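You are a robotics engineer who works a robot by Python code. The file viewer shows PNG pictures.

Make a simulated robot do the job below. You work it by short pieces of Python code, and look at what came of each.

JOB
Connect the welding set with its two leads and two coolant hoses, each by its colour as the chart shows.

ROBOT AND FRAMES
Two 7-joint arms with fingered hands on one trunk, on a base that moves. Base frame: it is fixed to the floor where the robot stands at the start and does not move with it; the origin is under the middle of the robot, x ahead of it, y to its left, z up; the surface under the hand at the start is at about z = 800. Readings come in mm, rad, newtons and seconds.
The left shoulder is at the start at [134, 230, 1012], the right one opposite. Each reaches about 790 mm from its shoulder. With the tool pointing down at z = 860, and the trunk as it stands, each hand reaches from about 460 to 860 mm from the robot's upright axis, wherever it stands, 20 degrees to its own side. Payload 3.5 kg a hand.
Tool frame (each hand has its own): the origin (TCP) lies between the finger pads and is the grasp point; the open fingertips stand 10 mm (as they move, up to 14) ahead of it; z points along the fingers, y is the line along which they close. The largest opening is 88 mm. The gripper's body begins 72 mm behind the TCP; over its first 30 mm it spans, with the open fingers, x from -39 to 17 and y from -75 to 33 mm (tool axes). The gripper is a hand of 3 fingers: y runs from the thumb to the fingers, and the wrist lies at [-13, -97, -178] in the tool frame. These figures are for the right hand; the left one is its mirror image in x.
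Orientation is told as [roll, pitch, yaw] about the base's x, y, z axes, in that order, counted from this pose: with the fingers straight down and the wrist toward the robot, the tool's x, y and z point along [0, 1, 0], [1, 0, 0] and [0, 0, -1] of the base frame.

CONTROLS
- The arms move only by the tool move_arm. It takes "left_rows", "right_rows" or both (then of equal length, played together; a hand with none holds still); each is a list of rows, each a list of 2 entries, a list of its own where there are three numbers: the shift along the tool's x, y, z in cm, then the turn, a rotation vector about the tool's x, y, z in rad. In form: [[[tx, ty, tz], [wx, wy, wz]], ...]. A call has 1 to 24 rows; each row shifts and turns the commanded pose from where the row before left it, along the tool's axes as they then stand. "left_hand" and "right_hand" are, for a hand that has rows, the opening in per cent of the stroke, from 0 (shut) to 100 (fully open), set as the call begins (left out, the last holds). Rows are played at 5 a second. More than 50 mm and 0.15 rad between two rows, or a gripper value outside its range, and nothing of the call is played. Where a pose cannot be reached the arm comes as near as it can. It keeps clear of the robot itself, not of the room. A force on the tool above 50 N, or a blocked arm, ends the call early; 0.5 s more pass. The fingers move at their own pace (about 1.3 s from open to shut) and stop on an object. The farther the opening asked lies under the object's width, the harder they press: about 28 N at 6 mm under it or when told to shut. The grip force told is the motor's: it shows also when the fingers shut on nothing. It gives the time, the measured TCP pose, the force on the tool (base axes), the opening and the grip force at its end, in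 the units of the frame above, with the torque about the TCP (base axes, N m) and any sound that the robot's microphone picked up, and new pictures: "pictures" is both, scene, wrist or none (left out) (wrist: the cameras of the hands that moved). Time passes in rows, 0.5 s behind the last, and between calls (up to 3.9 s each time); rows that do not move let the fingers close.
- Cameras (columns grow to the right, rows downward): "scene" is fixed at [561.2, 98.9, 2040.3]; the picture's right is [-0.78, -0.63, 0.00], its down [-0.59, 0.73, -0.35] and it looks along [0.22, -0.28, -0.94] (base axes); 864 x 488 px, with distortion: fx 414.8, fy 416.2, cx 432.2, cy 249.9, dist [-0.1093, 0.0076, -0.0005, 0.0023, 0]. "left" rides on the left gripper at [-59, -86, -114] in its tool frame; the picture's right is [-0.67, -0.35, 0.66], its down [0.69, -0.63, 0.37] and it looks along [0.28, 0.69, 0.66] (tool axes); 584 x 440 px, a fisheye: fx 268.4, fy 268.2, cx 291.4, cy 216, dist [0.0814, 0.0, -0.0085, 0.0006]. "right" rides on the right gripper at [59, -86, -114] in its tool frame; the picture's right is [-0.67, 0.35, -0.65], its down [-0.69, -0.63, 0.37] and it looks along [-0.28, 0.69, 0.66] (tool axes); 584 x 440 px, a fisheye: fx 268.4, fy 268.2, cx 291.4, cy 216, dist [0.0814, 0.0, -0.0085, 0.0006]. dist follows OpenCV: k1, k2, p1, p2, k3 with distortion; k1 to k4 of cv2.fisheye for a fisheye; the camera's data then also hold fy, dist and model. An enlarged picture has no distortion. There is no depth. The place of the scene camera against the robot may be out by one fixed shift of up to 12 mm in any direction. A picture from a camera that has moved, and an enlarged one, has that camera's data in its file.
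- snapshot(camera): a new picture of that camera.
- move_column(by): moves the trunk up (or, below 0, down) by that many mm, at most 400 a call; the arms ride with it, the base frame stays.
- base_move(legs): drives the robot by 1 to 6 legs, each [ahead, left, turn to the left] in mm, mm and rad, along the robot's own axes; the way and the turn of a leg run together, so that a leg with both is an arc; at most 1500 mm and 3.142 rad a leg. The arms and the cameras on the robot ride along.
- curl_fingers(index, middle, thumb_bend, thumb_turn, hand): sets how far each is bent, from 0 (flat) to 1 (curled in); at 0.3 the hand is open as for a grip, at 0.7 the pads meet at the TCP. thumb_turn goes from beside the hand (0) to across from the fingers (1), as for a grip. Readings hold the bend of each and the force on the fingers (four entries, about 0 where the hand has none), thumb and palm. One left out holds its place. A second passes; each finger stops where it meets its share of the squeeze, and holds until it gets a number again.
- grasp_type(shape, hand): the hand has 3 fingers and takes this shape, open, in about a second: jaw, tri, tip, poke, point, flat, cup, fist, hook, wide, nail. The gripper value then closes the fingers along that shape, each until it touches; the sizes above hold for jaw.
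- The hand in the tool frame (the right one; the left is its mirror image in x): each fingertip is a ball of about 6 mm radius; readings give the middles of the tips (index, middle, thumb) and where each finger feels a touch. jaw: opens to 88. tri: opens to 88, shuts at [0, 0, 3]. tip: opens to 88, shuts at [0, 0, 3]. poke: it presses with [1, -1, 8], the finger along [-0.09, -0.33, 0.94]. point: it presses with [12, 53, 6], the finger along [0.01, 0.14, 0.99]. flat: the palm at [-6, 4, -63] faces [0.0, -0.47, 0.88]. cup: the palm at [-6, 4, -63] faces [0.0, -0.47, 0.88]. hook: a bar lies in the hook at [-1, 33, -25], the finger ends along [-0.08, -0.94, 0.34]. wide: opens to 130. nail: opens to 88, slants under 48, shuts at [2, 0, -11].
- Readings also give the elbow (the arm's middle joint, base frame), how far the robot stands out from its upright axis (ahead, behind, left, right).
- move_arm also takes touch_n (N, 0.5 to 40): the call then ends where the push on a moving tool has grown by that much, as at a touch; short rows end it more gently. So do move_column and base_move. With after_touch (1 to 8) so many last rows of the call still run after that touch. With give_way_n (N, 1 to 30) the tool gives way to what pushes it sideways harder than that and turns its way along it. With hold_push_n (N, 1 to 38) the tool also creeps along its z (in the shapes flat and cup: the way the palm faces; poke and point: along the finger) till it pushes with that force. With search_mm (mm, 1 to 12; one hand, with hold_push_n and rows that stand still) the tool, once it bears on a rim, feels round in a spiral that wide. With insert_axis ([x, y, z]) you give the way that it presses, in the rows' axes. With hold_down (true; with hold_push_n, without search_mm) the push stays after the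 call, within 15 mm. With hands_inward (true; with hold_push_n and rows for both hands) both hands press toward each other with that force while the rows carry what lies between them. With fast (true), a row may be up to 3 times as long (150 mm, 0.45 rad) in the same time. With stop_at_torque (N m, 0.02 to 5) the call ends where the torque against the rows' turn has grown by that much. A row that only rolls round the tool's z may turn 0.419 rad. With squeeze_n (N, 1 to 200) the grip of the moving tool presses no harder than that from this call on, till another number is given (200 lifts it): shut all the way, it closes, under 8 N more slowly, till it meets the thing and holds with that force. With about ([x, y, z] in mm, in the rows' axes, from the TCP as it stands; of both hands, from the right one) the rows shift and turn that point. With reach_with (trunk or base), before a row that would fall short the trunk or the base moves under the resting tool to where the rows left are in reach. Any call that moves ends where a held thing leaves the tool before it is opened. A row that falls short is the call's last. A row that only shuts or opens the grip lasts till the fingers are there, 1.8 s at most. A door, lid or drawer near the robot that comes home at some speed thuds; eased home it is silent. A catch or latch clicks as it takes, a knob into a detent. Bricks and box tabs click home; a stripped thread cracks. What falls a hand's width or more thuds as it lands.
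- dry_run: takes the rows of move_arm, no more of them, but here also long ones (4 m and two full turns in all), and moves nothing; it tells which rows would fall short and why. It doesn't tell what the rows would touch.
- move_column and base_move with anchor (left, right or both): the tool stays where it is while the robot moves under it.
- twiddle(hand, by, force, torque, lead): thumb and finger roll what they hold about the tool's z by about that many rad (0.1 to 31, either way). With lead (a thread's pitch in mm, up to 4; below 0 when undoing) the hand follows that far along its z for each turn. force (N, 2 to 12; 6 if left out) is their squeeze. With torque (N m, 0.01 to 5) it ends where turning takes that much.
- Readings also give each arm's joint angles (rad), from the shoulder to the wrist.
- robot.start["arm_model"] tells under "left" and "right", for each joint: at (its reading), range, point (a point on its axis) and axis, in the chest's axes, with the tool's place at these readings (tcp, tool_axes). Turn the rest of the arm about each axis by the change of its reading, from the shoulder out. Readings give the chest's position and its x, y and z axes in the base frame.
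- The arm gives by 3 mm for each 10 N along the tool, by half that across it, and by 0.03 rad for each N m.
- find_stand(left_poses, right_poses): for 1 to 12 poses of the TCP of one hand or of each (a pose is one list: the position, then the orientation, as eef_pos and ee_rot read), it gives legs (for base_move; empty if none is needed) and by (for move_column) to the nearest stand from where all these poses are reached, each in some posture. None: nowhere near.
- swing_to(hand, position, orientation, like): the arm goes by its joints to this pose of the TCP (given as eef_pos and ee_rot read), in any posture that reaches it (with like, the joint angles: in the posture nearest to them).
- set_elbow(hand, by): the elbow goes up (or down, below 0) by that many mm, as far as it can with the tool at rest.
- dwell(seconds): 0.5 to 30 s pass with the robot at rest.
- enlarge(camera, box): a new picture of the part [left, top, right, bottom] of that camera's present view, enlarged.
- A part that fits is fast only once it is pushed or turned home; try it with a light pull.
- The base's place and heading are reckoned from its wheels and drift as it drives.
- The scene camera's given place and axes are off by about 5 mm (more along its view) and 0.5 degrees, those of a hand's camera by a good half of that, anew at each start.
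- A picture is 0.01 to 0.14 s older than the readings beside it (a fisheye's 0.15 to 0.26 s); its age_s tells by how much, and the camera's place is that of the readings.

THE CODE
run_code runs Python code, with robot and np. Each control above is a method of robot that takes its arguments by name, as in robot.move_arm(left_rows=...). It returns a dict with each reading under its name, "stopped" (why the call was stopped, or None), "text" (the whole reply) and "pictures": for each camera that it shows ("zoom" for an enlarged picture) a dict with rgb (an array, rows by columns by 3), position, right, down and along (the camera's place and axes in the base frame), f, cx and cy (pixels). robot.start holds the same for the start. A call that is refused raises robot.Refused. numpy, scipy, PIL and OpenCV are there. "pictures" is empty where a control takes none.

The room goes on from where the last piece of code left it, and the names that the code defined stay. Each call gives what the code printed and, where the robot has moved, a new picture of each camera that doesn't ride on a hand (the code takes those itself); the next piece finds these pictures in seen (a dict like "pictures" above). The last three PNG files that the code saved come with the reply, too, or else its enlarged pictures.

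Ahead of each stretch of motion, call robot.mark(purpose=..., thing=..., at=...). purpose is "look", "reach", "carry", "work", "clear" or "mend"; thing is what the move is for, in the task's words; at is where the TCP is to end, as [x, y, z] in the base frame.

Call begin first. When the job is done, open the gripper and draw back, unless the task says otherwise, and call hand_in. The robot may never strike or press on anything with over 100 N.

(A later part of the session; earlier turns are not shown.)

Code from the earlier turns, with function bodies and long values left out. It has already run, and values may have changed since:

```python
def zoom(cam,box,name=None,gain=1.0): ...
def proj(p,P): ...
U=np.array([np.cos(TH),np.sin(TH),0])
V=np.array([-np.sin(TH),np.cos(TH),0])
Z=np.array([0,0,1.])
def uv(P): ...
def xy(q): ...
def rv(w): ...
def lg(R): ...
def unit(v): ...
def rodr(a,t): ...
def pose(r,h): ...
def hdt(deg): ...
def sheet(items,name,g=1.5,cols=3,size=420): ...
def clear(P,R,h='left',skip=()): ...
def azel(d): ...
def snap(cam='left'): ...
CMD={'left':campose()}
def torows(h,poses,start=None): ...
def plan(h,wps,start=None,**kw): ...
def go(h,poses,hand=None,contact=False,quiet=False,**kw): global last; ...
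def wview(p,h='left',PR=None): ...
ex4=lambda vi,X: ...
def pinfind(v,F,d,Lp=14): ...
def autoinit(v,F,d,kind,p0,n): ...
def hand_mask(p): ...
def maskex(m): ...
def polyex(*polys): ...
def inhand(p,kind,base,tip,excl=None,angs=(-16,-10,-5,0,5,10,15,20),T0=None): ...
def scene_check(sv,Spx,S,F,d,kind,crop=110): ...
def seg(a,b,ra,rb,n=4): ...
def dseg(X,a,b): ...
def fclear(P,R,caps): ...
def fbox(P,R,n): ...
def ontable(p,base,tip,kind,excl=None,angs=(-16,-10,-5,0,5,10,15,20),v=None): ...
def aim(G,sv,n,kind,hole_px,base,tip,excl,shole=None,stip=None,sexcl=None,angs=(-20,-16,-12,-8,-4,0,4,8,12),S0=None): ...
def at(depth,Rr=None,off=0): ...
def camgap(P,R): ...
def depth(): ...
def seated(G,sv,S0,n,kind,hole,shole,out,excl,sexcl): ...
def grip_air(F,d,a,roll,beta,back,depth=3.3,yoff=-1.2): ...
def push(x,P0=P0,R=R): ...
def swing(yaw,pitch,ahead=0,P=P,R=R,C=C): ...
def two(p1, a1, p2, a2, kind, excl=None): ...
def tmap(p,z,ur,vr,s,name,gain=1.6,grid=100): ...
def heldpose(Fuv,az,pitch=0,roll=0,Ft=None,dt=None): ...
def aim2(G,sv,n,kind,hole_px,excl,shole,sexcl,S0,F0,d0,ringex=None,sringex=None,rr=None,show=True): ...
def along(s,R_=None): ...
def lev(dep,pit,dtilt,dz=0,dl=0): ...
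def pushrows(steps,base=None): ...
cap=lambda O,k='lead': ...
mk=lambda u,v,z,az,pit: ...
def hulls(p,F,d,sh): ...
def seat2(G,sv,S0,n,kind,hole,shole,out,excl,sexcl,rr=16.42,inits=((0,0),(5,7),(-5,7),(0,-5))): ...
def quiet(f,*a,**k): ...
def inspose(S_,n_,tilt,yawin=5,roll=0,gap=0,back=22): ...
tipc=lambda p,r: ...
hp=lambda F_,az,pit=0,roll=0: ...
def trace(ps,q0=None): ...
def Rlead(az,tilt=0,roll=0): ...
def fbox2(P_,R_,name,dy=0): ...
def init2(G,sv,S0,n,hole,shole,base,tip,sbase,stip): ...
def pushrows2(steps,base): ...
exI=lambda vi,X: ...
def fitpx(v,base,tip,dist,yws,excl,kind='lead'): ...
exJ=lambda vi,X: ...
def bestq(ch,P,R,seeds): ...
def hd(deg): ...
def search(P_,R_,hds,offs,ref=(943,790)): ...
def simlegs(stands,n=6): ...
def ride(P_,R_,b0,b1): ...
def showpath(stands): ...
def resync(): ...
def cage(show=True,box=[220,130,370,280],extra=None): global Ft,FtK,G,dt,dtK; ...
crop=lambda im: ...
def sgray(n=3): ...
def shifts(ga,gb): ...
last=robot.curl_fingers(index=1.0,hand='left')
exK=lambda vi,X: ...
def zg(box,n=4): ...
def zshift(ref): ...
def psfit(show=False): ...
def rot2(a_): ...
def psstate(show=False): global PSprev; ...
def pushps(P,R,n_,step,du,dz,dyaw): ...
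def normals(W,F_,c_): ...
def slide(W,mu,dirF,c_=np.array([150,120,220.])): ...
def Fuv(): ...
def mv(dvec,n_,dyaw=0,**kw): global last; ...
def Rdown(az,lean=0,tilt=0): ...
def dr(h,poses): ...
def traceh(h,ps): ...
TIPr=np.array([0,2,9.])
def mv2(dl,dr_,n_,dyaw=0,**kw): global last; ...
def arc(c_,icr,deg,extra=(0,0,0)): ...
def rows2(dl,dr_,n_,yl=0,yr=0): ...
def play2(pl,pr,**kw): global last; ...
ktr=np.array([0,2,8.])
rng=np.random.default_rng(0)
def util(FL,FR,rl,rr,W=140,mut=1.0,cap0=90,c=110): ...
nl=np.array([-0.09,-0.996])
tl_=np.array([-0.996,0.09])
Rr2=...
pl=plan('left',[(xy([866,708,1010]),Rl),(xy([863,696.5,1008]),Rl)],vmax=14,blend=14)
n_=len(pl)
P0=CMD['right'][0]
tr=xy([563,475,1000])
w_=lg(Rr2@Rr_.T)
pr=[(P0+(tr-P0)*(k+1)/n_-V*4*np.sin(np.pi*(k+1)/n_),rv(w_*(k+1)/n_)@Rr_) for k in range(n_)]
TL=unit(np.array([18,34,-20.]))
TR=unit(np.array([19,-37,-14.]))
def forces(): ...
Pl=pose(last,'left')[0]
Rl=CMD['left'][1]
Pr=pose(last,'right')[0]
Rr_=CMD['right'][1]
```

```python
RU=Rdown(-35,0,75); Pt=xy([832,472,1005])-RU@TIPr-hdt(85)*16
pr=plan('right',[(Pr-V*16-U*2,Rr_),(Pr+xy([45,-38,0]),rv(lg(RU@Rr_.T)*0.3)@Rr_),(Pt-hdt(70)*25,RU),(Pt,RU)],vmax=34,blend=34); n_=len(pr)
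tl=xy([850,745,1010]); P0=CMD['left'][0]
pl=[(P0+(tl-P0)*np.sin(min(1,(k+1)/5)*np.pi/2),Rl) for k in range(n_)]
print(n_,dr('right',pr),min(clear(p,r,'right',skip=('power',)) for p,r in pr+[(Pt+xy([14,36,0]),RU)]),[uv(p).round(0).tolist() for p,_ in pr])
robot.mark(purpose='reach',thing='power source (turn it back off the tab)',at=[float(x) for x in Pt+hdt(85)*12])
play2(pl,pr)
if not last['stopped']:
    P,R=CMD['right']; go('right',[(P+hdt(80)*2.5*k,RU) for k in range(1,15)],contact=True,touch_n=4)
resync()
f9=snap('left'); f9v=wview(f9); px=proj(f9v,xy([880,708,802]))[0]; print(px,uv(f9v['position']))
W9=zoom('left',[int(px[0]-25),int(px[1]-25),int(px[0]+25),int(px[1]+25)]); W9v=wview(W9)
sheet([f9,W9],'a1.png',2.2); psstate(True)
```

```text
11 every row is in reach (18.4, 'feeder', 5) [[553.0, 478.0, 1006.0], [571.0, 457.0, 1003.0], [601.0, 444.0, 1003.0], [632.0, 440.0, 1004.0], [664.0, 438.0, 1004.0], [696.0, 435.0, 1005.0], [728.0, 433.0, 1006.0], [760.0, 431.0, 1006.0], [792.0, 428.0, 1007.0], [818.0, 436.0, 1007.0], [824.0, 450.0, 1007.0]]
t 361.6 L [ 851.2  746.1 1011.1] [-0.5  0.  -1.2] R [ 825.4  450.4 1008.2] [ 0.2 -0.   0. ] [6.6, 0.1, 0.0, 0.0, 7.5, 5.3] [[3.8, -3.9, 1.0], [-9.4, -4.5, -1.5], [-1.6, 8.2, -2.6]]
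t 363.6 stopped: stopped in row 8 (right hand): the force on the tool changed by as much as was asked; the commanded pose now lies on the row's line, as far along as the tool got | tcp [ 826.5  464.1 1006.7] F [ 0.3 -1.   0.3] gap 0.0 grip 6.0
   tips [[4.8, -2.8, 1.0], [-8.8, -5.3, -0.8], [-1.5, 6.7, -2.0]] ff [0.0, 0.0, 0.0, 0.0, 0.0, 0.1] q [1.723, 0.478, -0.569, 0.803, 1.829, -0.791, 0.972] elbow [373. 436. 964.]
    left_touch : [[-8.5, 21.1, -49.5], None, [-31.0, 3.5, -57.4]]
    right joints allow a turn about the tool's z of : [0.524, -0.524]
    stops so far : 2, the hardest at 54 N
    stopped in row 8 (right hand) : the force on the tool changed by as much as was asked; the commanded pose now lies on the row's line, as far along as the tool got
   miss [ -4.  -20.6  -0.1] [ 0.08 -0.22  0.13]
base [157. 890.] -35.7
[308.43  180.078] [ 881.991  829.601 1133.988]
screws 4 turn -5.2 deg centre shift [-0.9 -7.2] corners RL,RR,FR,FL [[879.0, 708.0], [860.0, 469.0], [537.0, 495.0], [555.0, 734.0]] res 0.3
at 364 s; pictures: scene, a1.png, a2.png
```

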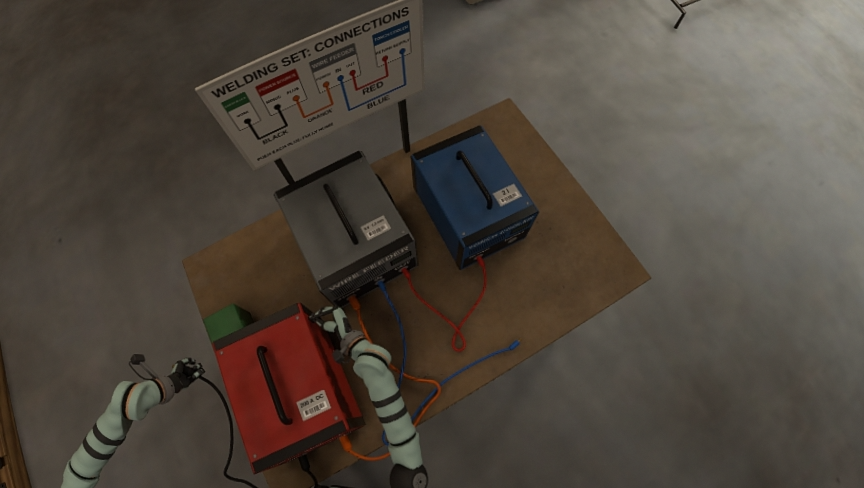

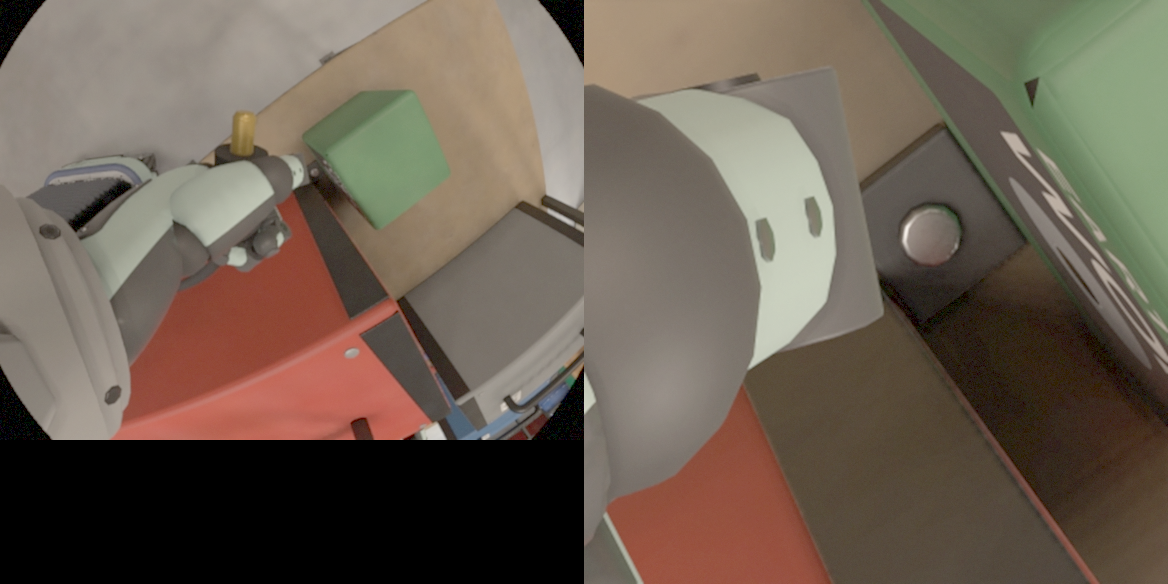

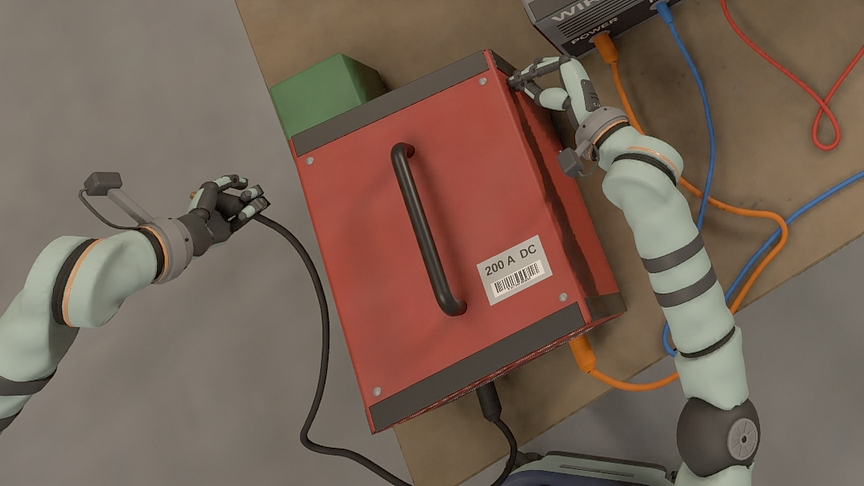

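```python
def mvr(dvec,n_,dyaw=0,**kw):
    global last
    P,R=CMD['right']; c_=P+R@ktr; ps=[]
    for k in range(1,n_+1):
        R_=rodr(Z,np.radians(dyaw*k/n_))@R; ps.append((c_+xy(dvec)*k/n_-R_@ktr,R_))
    last=robot.move_arm(right_rows=torows('right',ps),**kw)
    if last['stopped']: print('STOP',last['stopped']); CMD['right']=pose(last,'right')
    else: CMD['right']=ps[-1]
    f=forces()[1]; print('t',last['t'],'tcp',uv(pose(last,'right')[0]).round(1),'F',f.round(1),round(np.linalg.norm(f),1),last['right_fingertips'])
    return f
robot.mark(purpose='work',thing='power source (turn it back off the tab)',at=[float(x) for x in CMD['right'][0]+xy([10,18,0])])
TU=unit(np.array([-22,-35,-6.]))
f=mvr(np.array([0.54,0.83,0.16])*12.5,4)
for i in range(4):
    if last['stopped']: break
    m=np.linalg.norm(f); d_=-(TU*44.5-f)/3.0; d_*=min(1,5/np.linalg.norm(d_))
    f=mvr(d_,3); T,a_=psstate()
    if a_>np.radians(-4.6): break
```

```text
t 364.8 tcp [ 828.8  464.1 1007.1] F [ -9.4 -14.5  -2.9] 17.5 [[5.5, -4.5, 0.2], [-8.8, -5.3, -0.8], [-1.6, 5.7, -1.5]]
t 366.0 tcp [ 830.5  464.5 1008.5] F [-11.7 -21.1  -7.6] 25.3 [[2.6, -6.2, 1.1], [-8.8, -5.3, -0.8], [-1.9, 4.0, -1.2]]
screws 4 turn -5.2 deg centre shift [-0.9 -7.2] corners RL,RR,FR,FL [[879.0, 708.0], [860.0, 469.0], [537.0, 494.0], [555.0, 734.0]] res 0.2
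t 367.8 tcp [ 831.3  463.8 1008.3] F [-13.4 -28.7  -5.3] 32.1 [[2.6, -6.2, 1.1], [-8.7, -7.1, -1.7], [-1.9, 4.0, -1.2]]
screws 4 turn -5.2 deg centre shift [-0.9 -7.2] corners RL,RR,FR,FL [[879.0, 708.0], [860.0, 469.0], [537.0, 495.0], [555.0, 734.0]] res 0.3
t 369.6 tcp [ 833.1  463.9 1009.1] F [-16.9 -34.5  -5.1] 38.8 [[3.5, -8.2, -0.3], [-8.7, -7.1, -1.7], [-1.4, 3.8, -1.8]]
screws 4 turn -5.2 deg centre shift [-0.9 -7.2] corners RL,RR,FR,FL [[879.0, 708.0], [860.0, 469.0], [537.0, 495.0], [555.0, 734.0]] res 0.3
t 370.2 tcp [ 834.4  462.8 1007.7] F [-18.5 -37.4  -7.6] 42.4 [[4.5, -8.8, -2.2], [-8.7, -7.1, -1.7], [-1.4, 3.8, -1.8]]
screws 4 turn -5.2 deg centre shift [-0.9 -7.2] corners RL,RR,FR,FL [[879.0, 708.0], [860.0, 469.0], [537.0, 494.0], [555.0, 734.0]] res 0.3
at 370 s; pictures: scene, 1015_zoom.png, 1017_zoom.png, 1019_zoom.png
```

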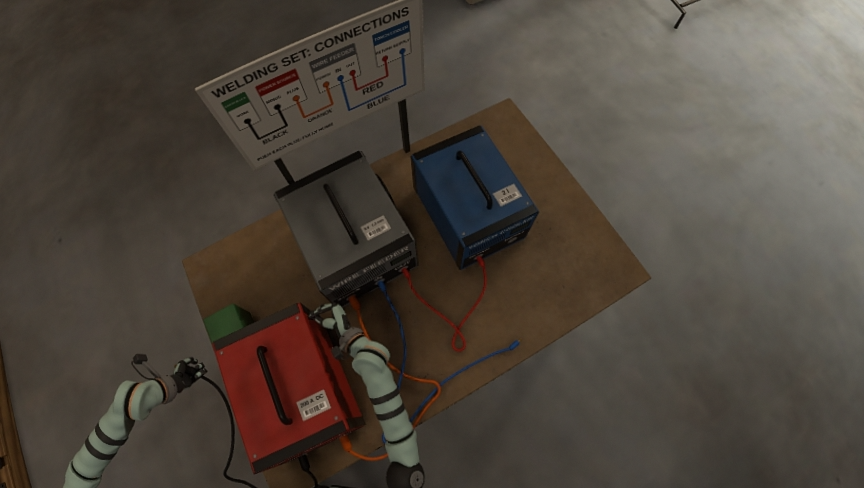

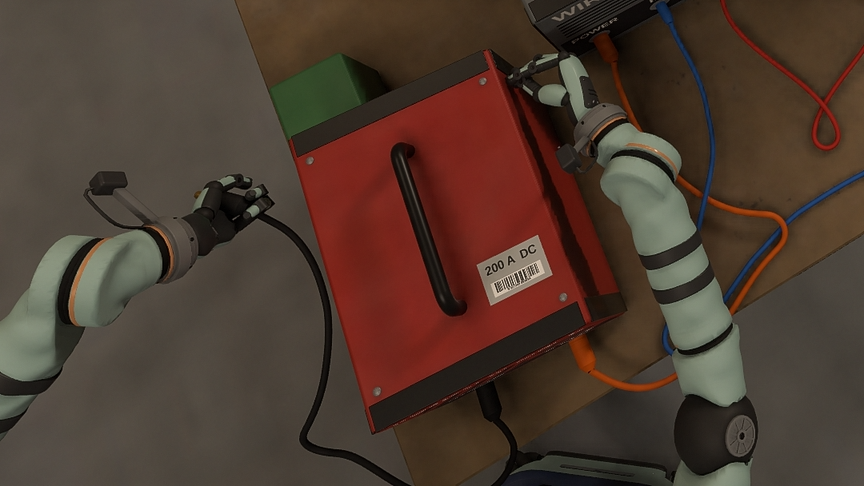

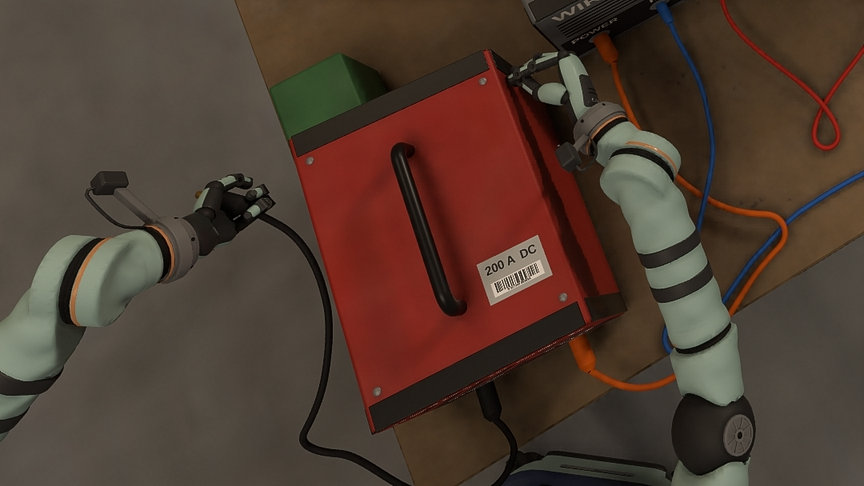

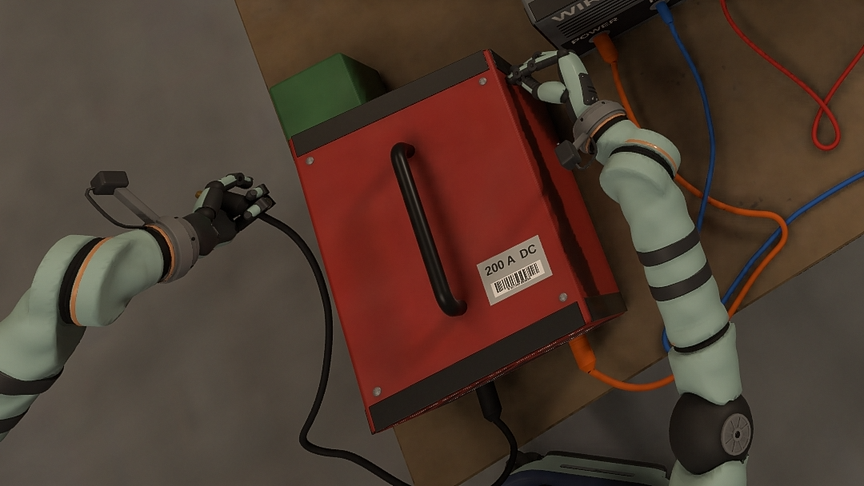

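```python
def psq():
    T,a_=psstate(); return T,np.degrees(a_)
for i in range(4):
    m=np.linalg.norm(f); d_=-(TU*47-f)/1.9; d_*=min(1,2.8/np.linalg.norm(d_))
    f=mvr(d_,3)
    if last['stopped']: break
    T,th_=psq()
    if th_>-4.6 or np.linalg.norm(f)>46.3: break
sheet([snap('right')],'a1.png',1.8)
```

```text
t 371.1 tcp [ 836.7  463.7 1008.3] F [-20.  -39.3  -6.5] 44.6 [[4.1, -9.9, -2.4], [-8.7, -7.1, -1.7], [-1.4, 3.8, -1.8]]
screws 4 turn -5.2 deg centre shift [-0.9 -7.3] corners RL,RR,FR,FL [[879.0, 708.0], [860.0, 469.0], [537.0, 494.0], [555.0, 734.0]] res 0.2
t 372.2 tcp [ 840.4  463.6 1008.3] F [-20.3 -38.2  -6.6] 43.8 [[3.2, -11.9, -3.5], [-9.1, -7.0, -1.9], [-1.4, 3.8, -1.8]]
screws 4 turn -5.2 deg centre shift [-0.8 -7.2] corners RL,RR,FR,FL [[879.0, 708.0], [860.0, 469.0], [537.0, 494.0], [555.0, 734.0]] res 0.3
t 373.1 tcp [ 840.   462.3 1007.4] F [-21.1 -40.7  -5.9] 46.2 [[2.6, -12.9, -5.3], [-9.1, -7.0, -1.9], [-1.4, 3.8, -1.8]]
screws 4 turn -5.2 deg centre shift [-0.9 -7.1] corners RL,RR,FR,FL [[879.0, 708.0], [860.0, 469.0], [537.0, 495.0], [555.0, 734.0]] res 0.3
t 374.0 tcp [ 842.6  462.4 1007.8] F [-22.3 -39.7  -7.2] 46.1 [[2.6, -12.9, -5.3], [-9.1, -7.0, -1.9], [-2.2, 3.1, -0.9]]
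screws 4 turn -5.2 deg centre shift [-0.9 -7.2] corners RL,RR,FR,FL [[879.0, 708.0], [860.0, 469.0], [537.0, 495.0], [555.0, 734.0]] res 0.3
at 374 s; pictures: scene, a1.png
```

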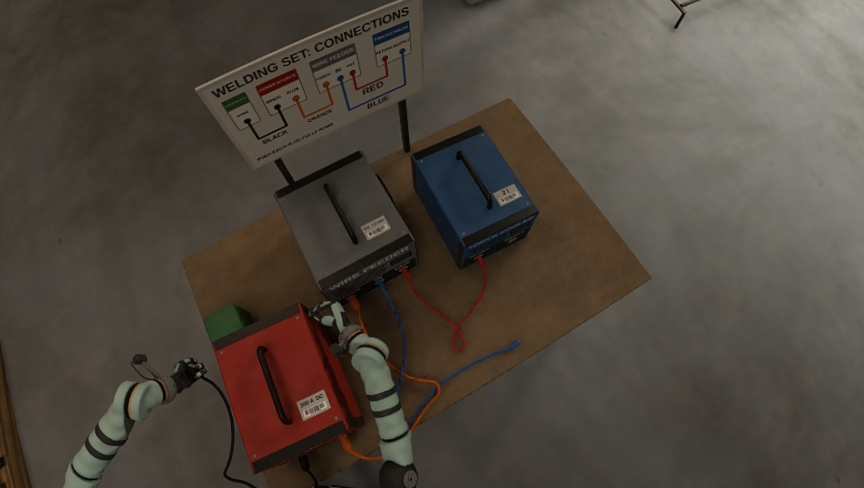

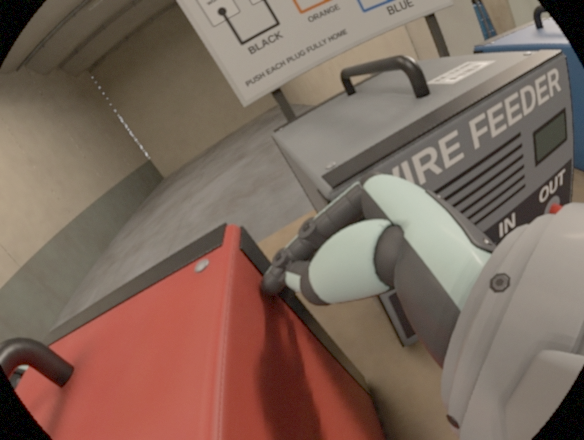

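```python
Rl=CMD['left'][1]; RL2=rodr(Z,np.radians(-28))@Rl; cL=np.array([19,10,-20.]); P_=xy([887,686,1003])-RL2@cL
pl=plan('left',[(P_+V*48+U*6,RL2),(P_+U*3,RL2)],vmax=28,wmax=0.13,blend=28); n_=len(pl)
P0,Rr_=CMD['right']; pr=[(P0+xy([-17,-17,-3])*min(1,(k+1)/4),Rr_) for k in range(n_)]
print(n_,dr('left',pl),[uv(p+r@cL).round(0).tolist() for p,r in pl])
robot.mark(purpose='reach',thing='power source (turn it back off the tab)',at=[float(x) for x in P_-U*8])
play2(pl,pr)
sheet([snap('left'),zoom('scene',[170,305,270,375])],'a1.png',1.8); print(last['left_touch'],last['left_fingertips'])
```

```text
7 every row is in reach [[835.0, 760.0, 1007.0], [851.0, 753.0, 1006.0], [867.0, 746.0, 1005.0], [883.0, 739.0, 1004.0], [892.0, 724.0, 1003.0], [891.0, 698.0, 1003.0], [890.0, 686.0, 1003.0]]
t 375.8 L [ 900.7  658.8 1006.2] [-2.   5.6 -1.2] R [ 832.9  464.8 1008.8] [ -7.4 -12.   -1.7] [9.1, 0.0, 0.0, 0.0, 9.3, 6.5] [[4.1, -6.8, -1.4], [-9.1, -7.2, -0.4], [-1.3, 4.5, -1.5]]
[[-8.9, 22.1, -50.7], None, [-30.4, 3.3, -55.8]] [[-4.4, -1.3, -33.7], [10.5, 4.5, -45.6], [-30.5, 31.3, -30.5]]
at 376 s; pictures: scene, a1.png
```

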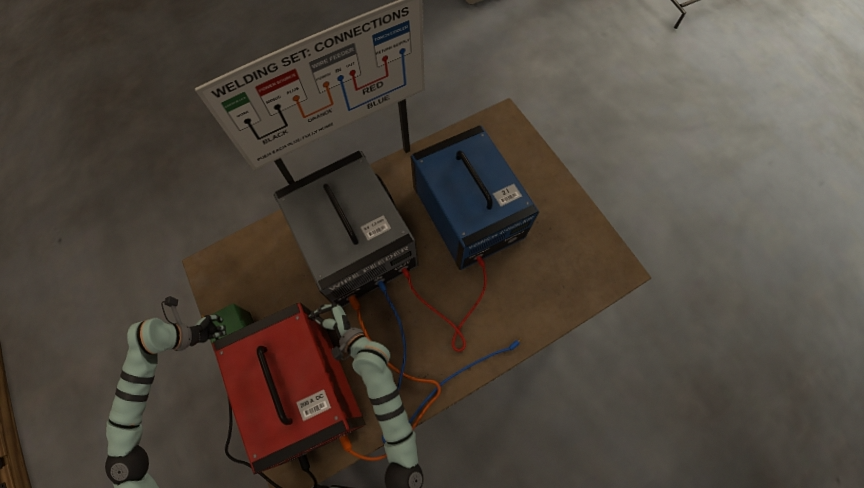

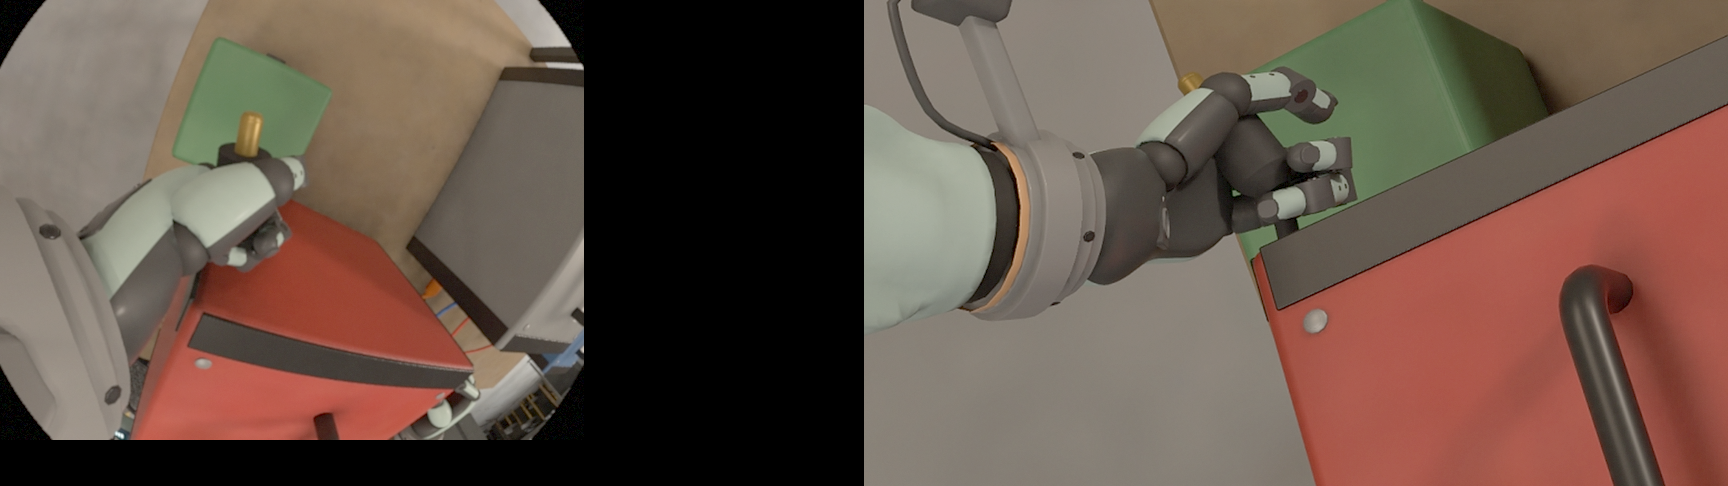

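```python
P,R=CMD['left']
go('left',[(P+xy([-2.2,0.45,0])*k,R) for k in range(1,13)],contact=True,touch_n=13)
sheet([snap('left'),zoom('scene',[170,305,270,375])],'a1.png',1.8); print(last['left_touch'],last['left_fingertips'],forces())
```

```text
t 378.4 stopped: stopped in row 10 (left hand): the force on the tool changed by as much as was asked; the commanded pose now lies on the row's line, as far along as the tool got | tcp [ 887.5  664.4 1005.4] F [ 3.9  4.  -2.6] gap 26.7 grip 13.7
   tips [[-4.4, -1.3, -33.7], [10.5, 4.5, -45.6], [-32.8, 29.8, -29.9]] ff [8.2, 0.7, 0.1, 0.0, 9.7, 7.9] q [2.189, 1.145, -1.642, 0.916, -1.288, 1.644, -1.534] elbow [ 691.  991. 1111.]
    left_touch : [[-9.2, 21.8, -50.9], [13.3, 4.6, -29.5], [-32.5, 3.9, -55.7]]
    left joints allow a turn about the tool's z of : [1.745, -0.349]
    stops so far : 2, the hardest at 54 N
    stopped in row 10 (left hand) : the force on the tool changed by as much as was asked; the commanded pose now lies on the row's line, as far along as the tool got
   miss [11.7 -0.3 -1.6] [ 0.15  0.06 -0.85]
[[-9.2, 21.8, -50.9], [13.3, 4.6, -29.5], [-32.5, 3.9, -55.7]] [[-4.4, -1.3, -33.7], [10.5, 4.5, -45.6], [-32.8, 29.8, -29.9]] [array([ 3.918,  3.994, -2.6  ]), array([-2.845, -4.542, -0.8  ])]
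at 380 s; pictures: scene, a1.png
```

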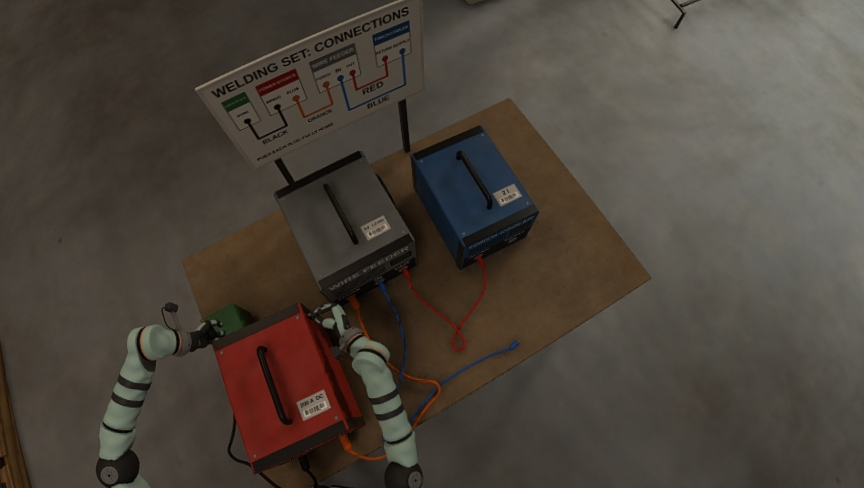

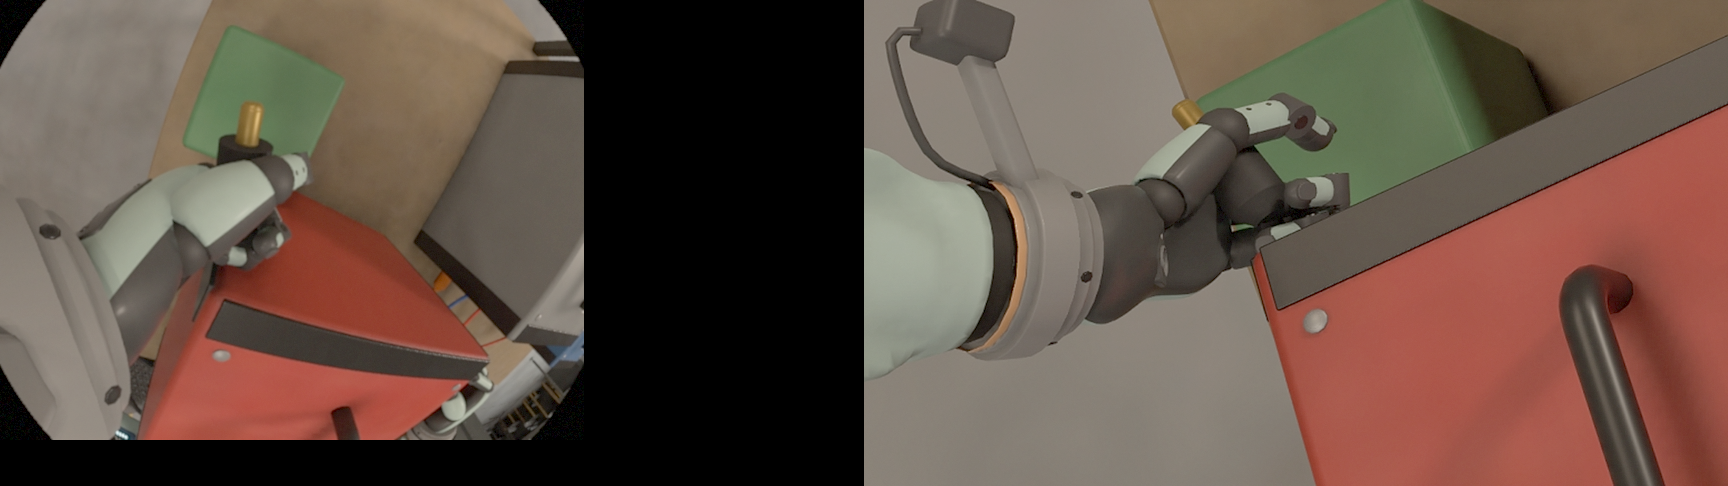

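```python
CMD['right']=(pose(last,'right')[0],CMD['right'][1]); kt=cL.copy()
robot.mark(purpose='work',thing='power source (turn it back off the tab)',at=[float(x) for x in CMD['left'][0]+xy([-15,20,0])])
TL=np.array([33,-7,-6.]); TR=np.array([-7,-36,-6.])
f=play2(*rows2([-9,4,1],[3,16,2],4))
for i in range(4):
    if last['stopped']: break
    FL,FR=forces(); dl=-(TL-FL)/2.4; dr_=-(TR-FR)/1.7
    dl=dl*min(1,5/np.linalg.norm(dl)); dr_=dr_*min(1,6/np.linalg.norm(dr_))
    f=play2(*rows2(dl,dr_,2)); T,th_=psq(); print('   ',last['left_touch'])
    if th_>-4.7: break
sheet([snap('left'),zoom('scene',[170,305,270,375])],'a1.png',1.8)
```

```text
t 381.9 L [ 884.8  664.1 1005.1] [27.8  3.9  0.5] R [ 835.2  464.1 1008. ] [-10.8 -27.7   1.4] [9.7, 17.9, 0.0, 0.0, 10.6, 7.1] [[4.0, -5.1, 0.9], [-9.1, -7.2, -0.4], [-2.4, 4.5, -2.1]]
t 383.1 L [ 882.3  665.9 1006. ] [34.1 -2.6 -2.7] R [ 833.2  465.  1007.3] [ -7.8 -31.7  -5.5] [11.1, 30.4, 0.0, 0.1, 10.2, 7.1] [[4.0, -5.1, 0.9], [-9.1, -7.2, -0.4], [-1.3, 6.2, -2.2]]
screws 4 turn -5.0 deg centre shift [-1.  -6.8] corners RL,RR,FR,FL [[879.0, 709.0], [861.0, 470.0], [538.0, 494.0], [555.0, 734.0]] res 0.4
    [[-9.1, 21.8, -52.4], [13.2, 3.6, -31.3], [-31.5, 4.2, -55.8]]
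t 384.7 L [ 883.8  667.6 1006.5] [28.5 -1.  -5. ] R [ 832.3  466.8 1009.3] [ -5.  -34.3  -5.3] [11.6, 26.9, 0.1, 0.1, 9.9, 6.3] [[3.8, -3.4, 2.2], [-8.8, -5.6, -0.9], [-1.3, 6.2, -2.2]]
screws 4 turn -4.8 deg centre shift [-0.9 -6.6] corners RL,RR,FR,FL [[878.0, 710.0], [861.0, 471.0], [538.0, 494.0], [554.0, 733.0]] res 0.2
    [[-8.7, 21.8, -52.3], [13.3, 5.0, -30.8], [-31.6, 2.5, -56.3]]
t 386.3 L [ 881.7  669.5 1006.7] [29.8 -4.3 -2.9] R [ 834.2  469.4 1008.1] [ -5.8 -31.4  -5.9] [12.0, 28.5, 0.0, 0.1, 10.2, 6.8] [[4.1, -1.5, 1.5], [-8.8, -5.6, -0.9], [-2.0, 7.5, -2.1]]
screws 4 turn -4.2 deg centre shift [-1.2 -5.8] corners RL,RR,FR,FL [[877.0, 713.0], [862.0, 473.0], [539.0, 493.0], [553.0, 733.0]] res 0.3
    [[-8.6, 21.5, -52.9], [12.7, 4.7, -30.8], [-32.7, 4.2, -56.2]]
at 388 s; pictures: scene, a1.png
```

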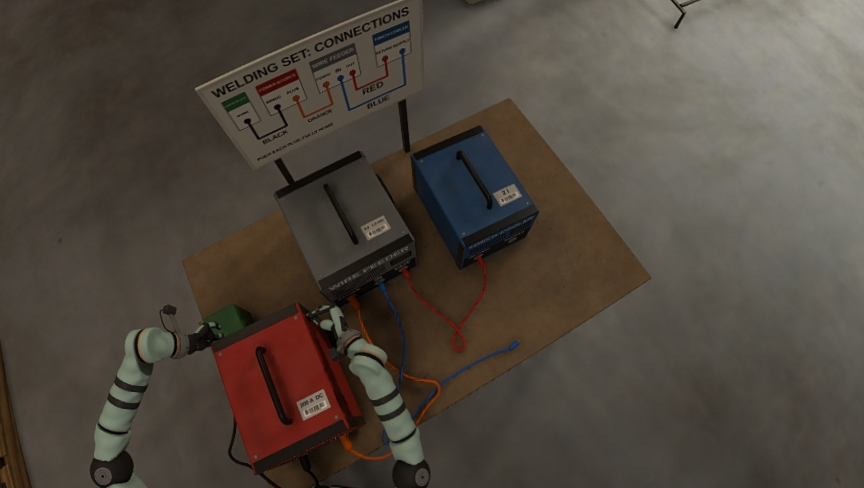

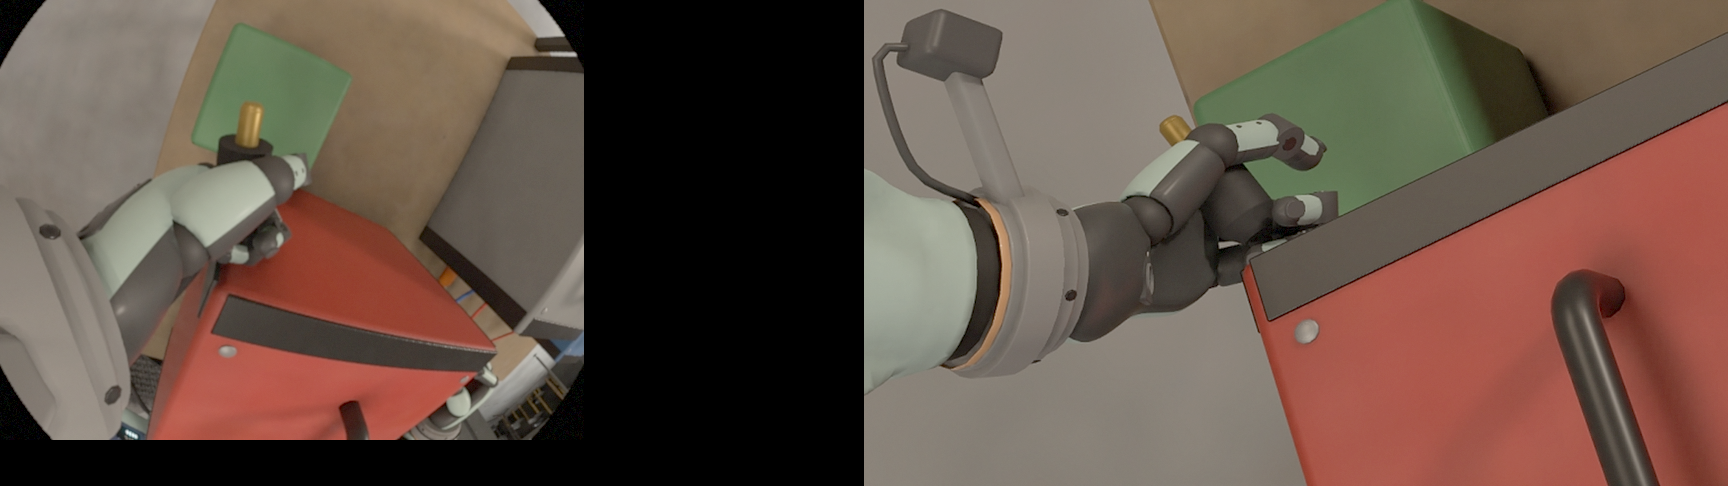

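```python
f=play2(*rows2(arc([878,697],[650,547],5,(-3.5,0.5,1.0)),arc([838,475],[650,547],5,(-3,0.5,1.0)),14,4,4),touch_n=14)
T,th_=psq(); print(last['left_touch'])
sheet([snap('left'),zoom('scene',[170,280,370,420])],'a1.png',1.8)
```

```text
STOP stopped in row 14 (right hand): the force on the tool changed by as much as was asked; the commanded pose now lies on the row's line, as far along as the tool got
base [157. 890.] -35.7
t 393.6 L [ 871.3  693.7 1006.2] [11.8 -2.3 -2.5] R [ 836.4  485.6 1013.2] [  3.6 -10.2  -2.2] [7.8, 12.3, 0.1, 0.0, 7.4, 5.0] [[5.2, 0.6, 3.0], [-8.8, -5.6, -0.9], [-1.8, 6.1, -2.0]]
screws 4 turn 0.6 deg centre shift [-4.7  0.2] corners RL,RR,FR,FL [[864.0, 733.0], [869.0, 493.0], [546.0, 486.0], [539.0, 726.0]] res 0.4
[[-9.6, 21.6, -51.0], [12.6, 4.8, -30.0], [-32.7, 4.0, -55.5]]
at 396 s; pictures: scene, a1.png
```

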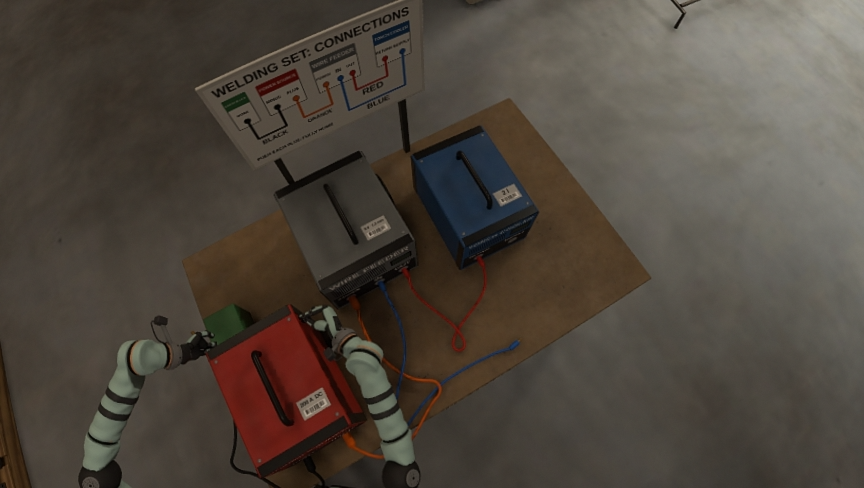

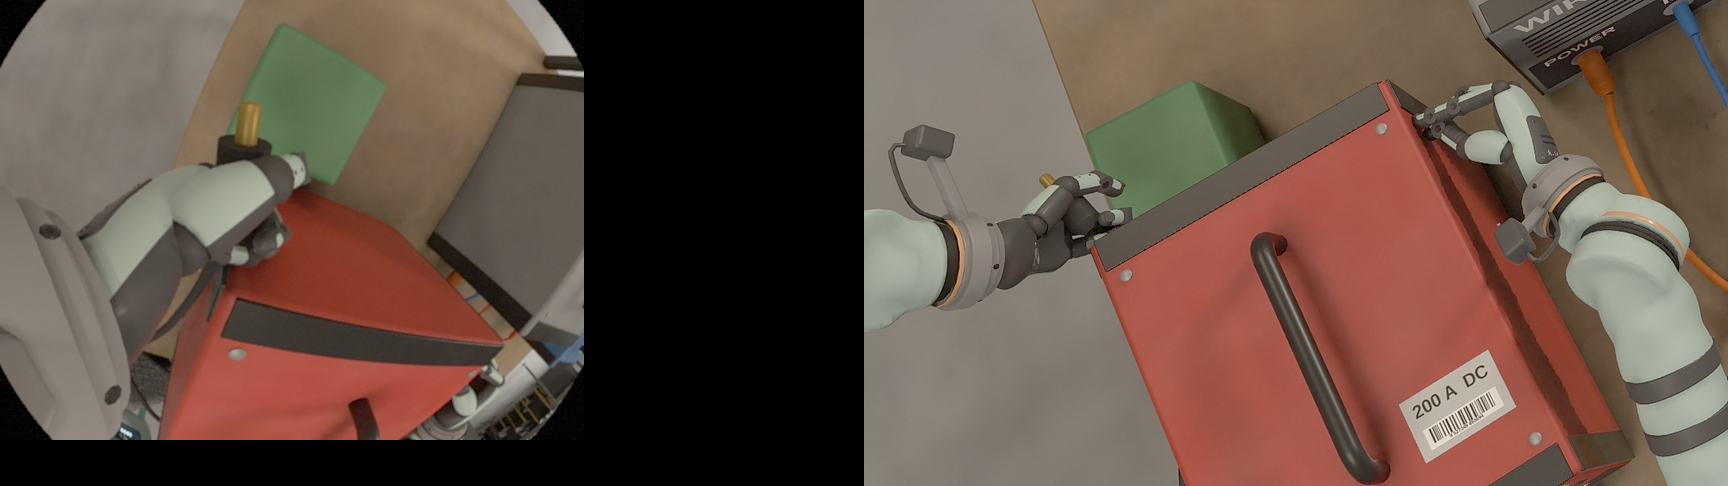

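```python
CMD['right']=(pose(last,'right')[0],pose(last,'right')[1]); Pl,Rl0=CMD['left']; Pr,Rr0=CMD['right']
Rl=rodr(Z,np.radians(-80-azel(Rl0[:,2])[0]))@Rl0; Rr2=Rdown(8,0,76)
tl=xy([843,719,1010]); tr=xy([572,470,1002])
pr=plan('right',[(Pr+xy([-15,-24,-2]),Rr0),(xy([620,440,1003]),rv(lg(Rr2@Rr0.T)*0.85)@Rr0),(tr-V*16,Rr2),(tr,Rr2)],vmax=36,blend=30)
pl=plan('left',[(Pl+xy([8,8,0]),Rl0),(Pl+xy([6,48,2]),rv(lg(Rl@Rl0.T)*0.3)@Rl0),(tl+V*22,Rl),(tl,Rl)],vmax=16,wmax=0.07,blend=14)
def resamp(ps,n_,start):
    ps=[start]+ps; out=[]
    for s in np.linspace(0,len(ps)-1,n_+1)[1:]:
        i=min(int(s),len(ps)-2); w=s-i; out.append((ps[i][0]*(1-w)+ps[i+1][0]*w,rv(lg(ps[i+1][1]@ps[i][1].T)*w)@ps[i][1]))
    return out
n_=max(len(pl),len(pr)); pl=resamp(pl,n_,CMD['left']); pr=resamp(pr,n_,CMD['right'])
endr=(xy([515,540,1008]),rodr(Z,np.radians(-20))@Rr2); endl=(xy([868,640,1018]),rodr(Z,np.radians(-20))@Rl)
t1,t2=dr('right',pr+[endr]),dr('left',pl+[endl]); print(n_,t1,t2,traceh('right',pr+[endr])[0][-3:],traceh('left',pl+[endl])[0][-3:])
print([uv(p+r@cL).round(0).tolist() for p,r in pl])
if t1.startswith('every') and t2.startswith('every'):
    robot.mark(purpose='reach',thing='power source (turn its rear clear of the WORK socket)',at=[float(x) for x in tl])
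    play2(pl,pr); psq()
sheet([snap('left'),zoom('scene',[170,290,400,450])],'a1.png',1.8); print(last['left_touch'])
```

```text
10 every row is in reach every row is in reach [0.13, 0.14, 0.42] [0.89, 0.91, 1.01]
[[864.0, 726.0, 1002.0], [865.0, 740.0, 1003.0], [863.0, 754.0, 1004.0], [860.0, 766.0, 1005.0], [850.0, 765.0, 1005.0], [841.0, 764.0, 1005.0], [832.0, 762.0, 1006.0], [823.0, 760.0, 1006.0], [821.0, 747.0, 1006.0], [821.0, 738.0, 1006.0]]
t 401.2 L [ 838.9  719.4 1012.2] [-0.8 -0.1 -0.9] R [ 571.6  468.3 1003.1] [ 0.6  0.3 -0.3] [5.8, 0.0, 0.0, 0.0, 5.9, 4.9] [[4.0, -6.3, 0.5], [-8.2, -7.3, -1.3], [-1.3, 7.2, -2.5]]
screws 4 turn 0.6 deg centre shift [-4.7  0.2] corners RL,RR,FR,FL [[864.0, 733.0], [870.0, 493.0], [546.0, 486.0], [539.0, 726.0]] res 0.2
[[-8.6, 21.3, -50.7], None, [-32.1, 3.9, -55.6]]
at 401 s; pictures: scene, a1.png
```

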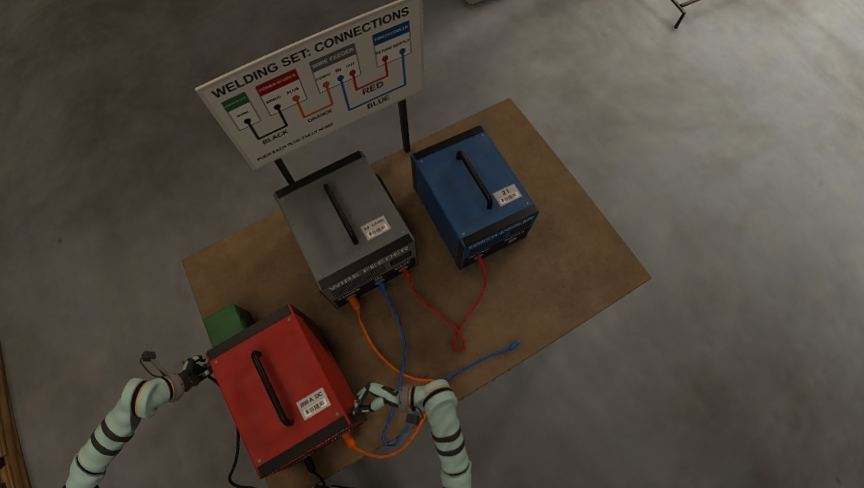

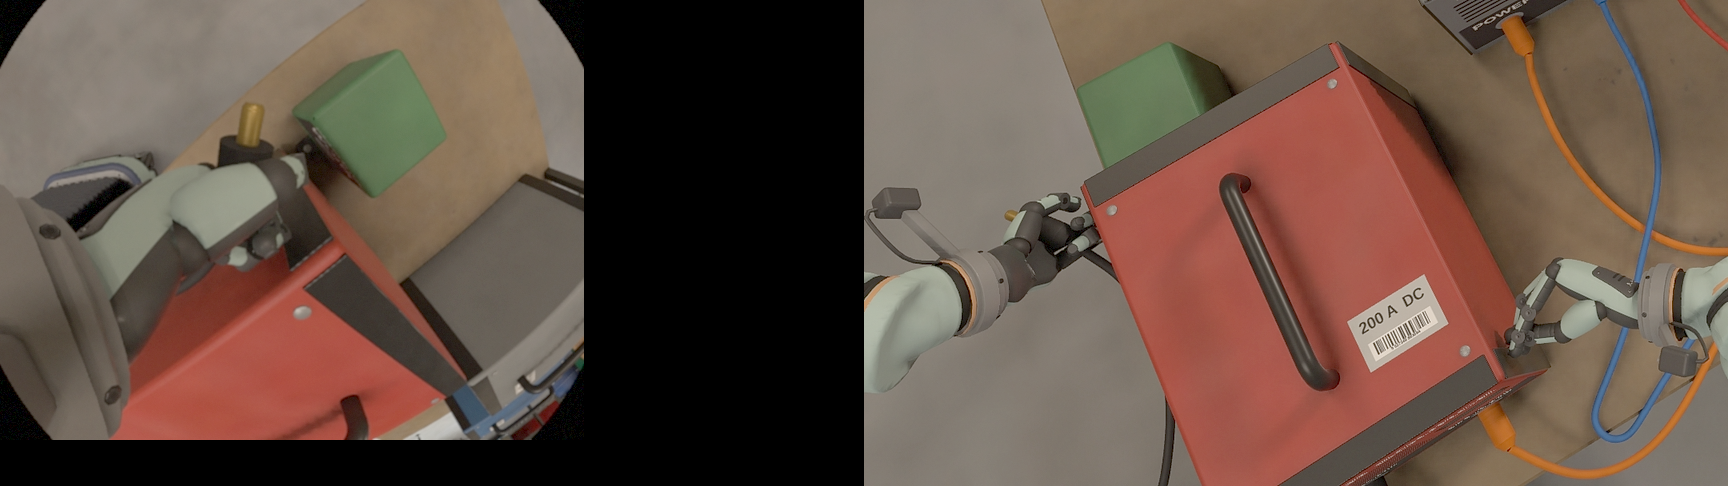

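```python
kt=np.array([3,7,-20.]); CMD['left']=(pose(last,'left')[0],CMD['left'][1])
def two_leg(a_,b_,s0=1/3): return lambda s:np.array(a_,float)*min(1,s/s0)+np.array(b_,float)*max(0,(s-s0)/(1-s0))
robot.mark(purpose='work',thing='power source (turn its rear clear of the WORK socket)',at=[float(x) for x in xy([866,645,1015])])
f=play2(*rows2(two_leg([9,-4,0],[-6,-14,2]),two_leg([-2,4,0],[-6,11,1]),6))
TL=np.array([12,32,-4.]); TR=np.array([14,-23,-3.])
if not last['stopped']:
    FL,FR=forces(); dl=-(TL-FL)/2.4; dr_=-(TR-FR)/2.6; print(dl,dr_)
    dl=dl*min(1,7/np.linalg.norm(dl)); dr_=dr_*min(1,7/np.linalg.norm(dr_))
    f=play2(*rows2(dl,dr_,2)); T,th_=psq()
if not last['stopped']:
    ICR=[686,654]
    f=play2(*rows2(arc([846,733],ICR,-6,(-1.5,-1,0.7)),arc([568,486],ICR,-6,(-1.5,0.5,0.5)),14,-5,-5),touch_n=float(np.clip(46-max(f),8,16))); T,th_=psq()
print(last['left_touch'])
```

```text
t 402.9 L [ 848.1  711.4 1012.4] [ 1.5 30.1 -4.3] R [ 571.6  473.  1001.7] [ 17.9 -32.6  -2.5] [34.2, 1.2, 0.0, 0.0, 6.9, 6.2] [[3.9, -7.1, -1.5], [-8.2, -7.3, -1.3], [-2.4, 9.0, -2.6]]
[-4.383 -0.796 -0.125] [ 1.486 -3.708  0.192]
t 403.6 L [ 846.   711.1 1012.4] [17.2 29.1 -1.8] R [ 571.6  473.  1001.7] [ 14.2 -24.3  -2.6] [29.9, 2.8, 0.0, 0.0, 7.4, 6.8] [[3.3, -8.6, -1.0], [-8.2, -7.3, -1.3], [-2.4, 9.0, -2.6]]
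screws 4 turn 0.6 deg centre shift [-4.7  0.2] corners RL,RR,FR,FL [[864.0, 733.0], [869.0, 493.0], [546.0, 486.0], [539.0, 726.0]] res 0.3
STOP stopped in row 4 (left hand): the force on the tool changed by as much as was asked; the commanded pose now lies on the row's line, as far along as the tool got
base [156. 890.] -35.8
t 404.9 L [ 839.4  712.6 1016.8] [-4.6  5.9  1.5] R [ 563.5  474.2 1003.8] [ 0.8 -0.1  0.2] [11.7, 0.0, 0.0, 0.0, 6.0, 4.9] [[3.9, -7.4, -0.6], [-8.2, -7.3, -1.3], [-1.6, 9.1, -3.1]]
screws 4 turn 0.5 deg centre shift [-4.7  0.2] corners RL,RR,FR,FL [[864.0, 733.0], [869.0, 493.0], [545.0, 486.0], [539.0, 726.0]] res 0.3
[[-5.3, 5.8, -20.4], None, [-31.7, 4.5, -54.7]]
at 405 s; pictures: scene, 1066_zoom.png, 1069_zoom.png
```

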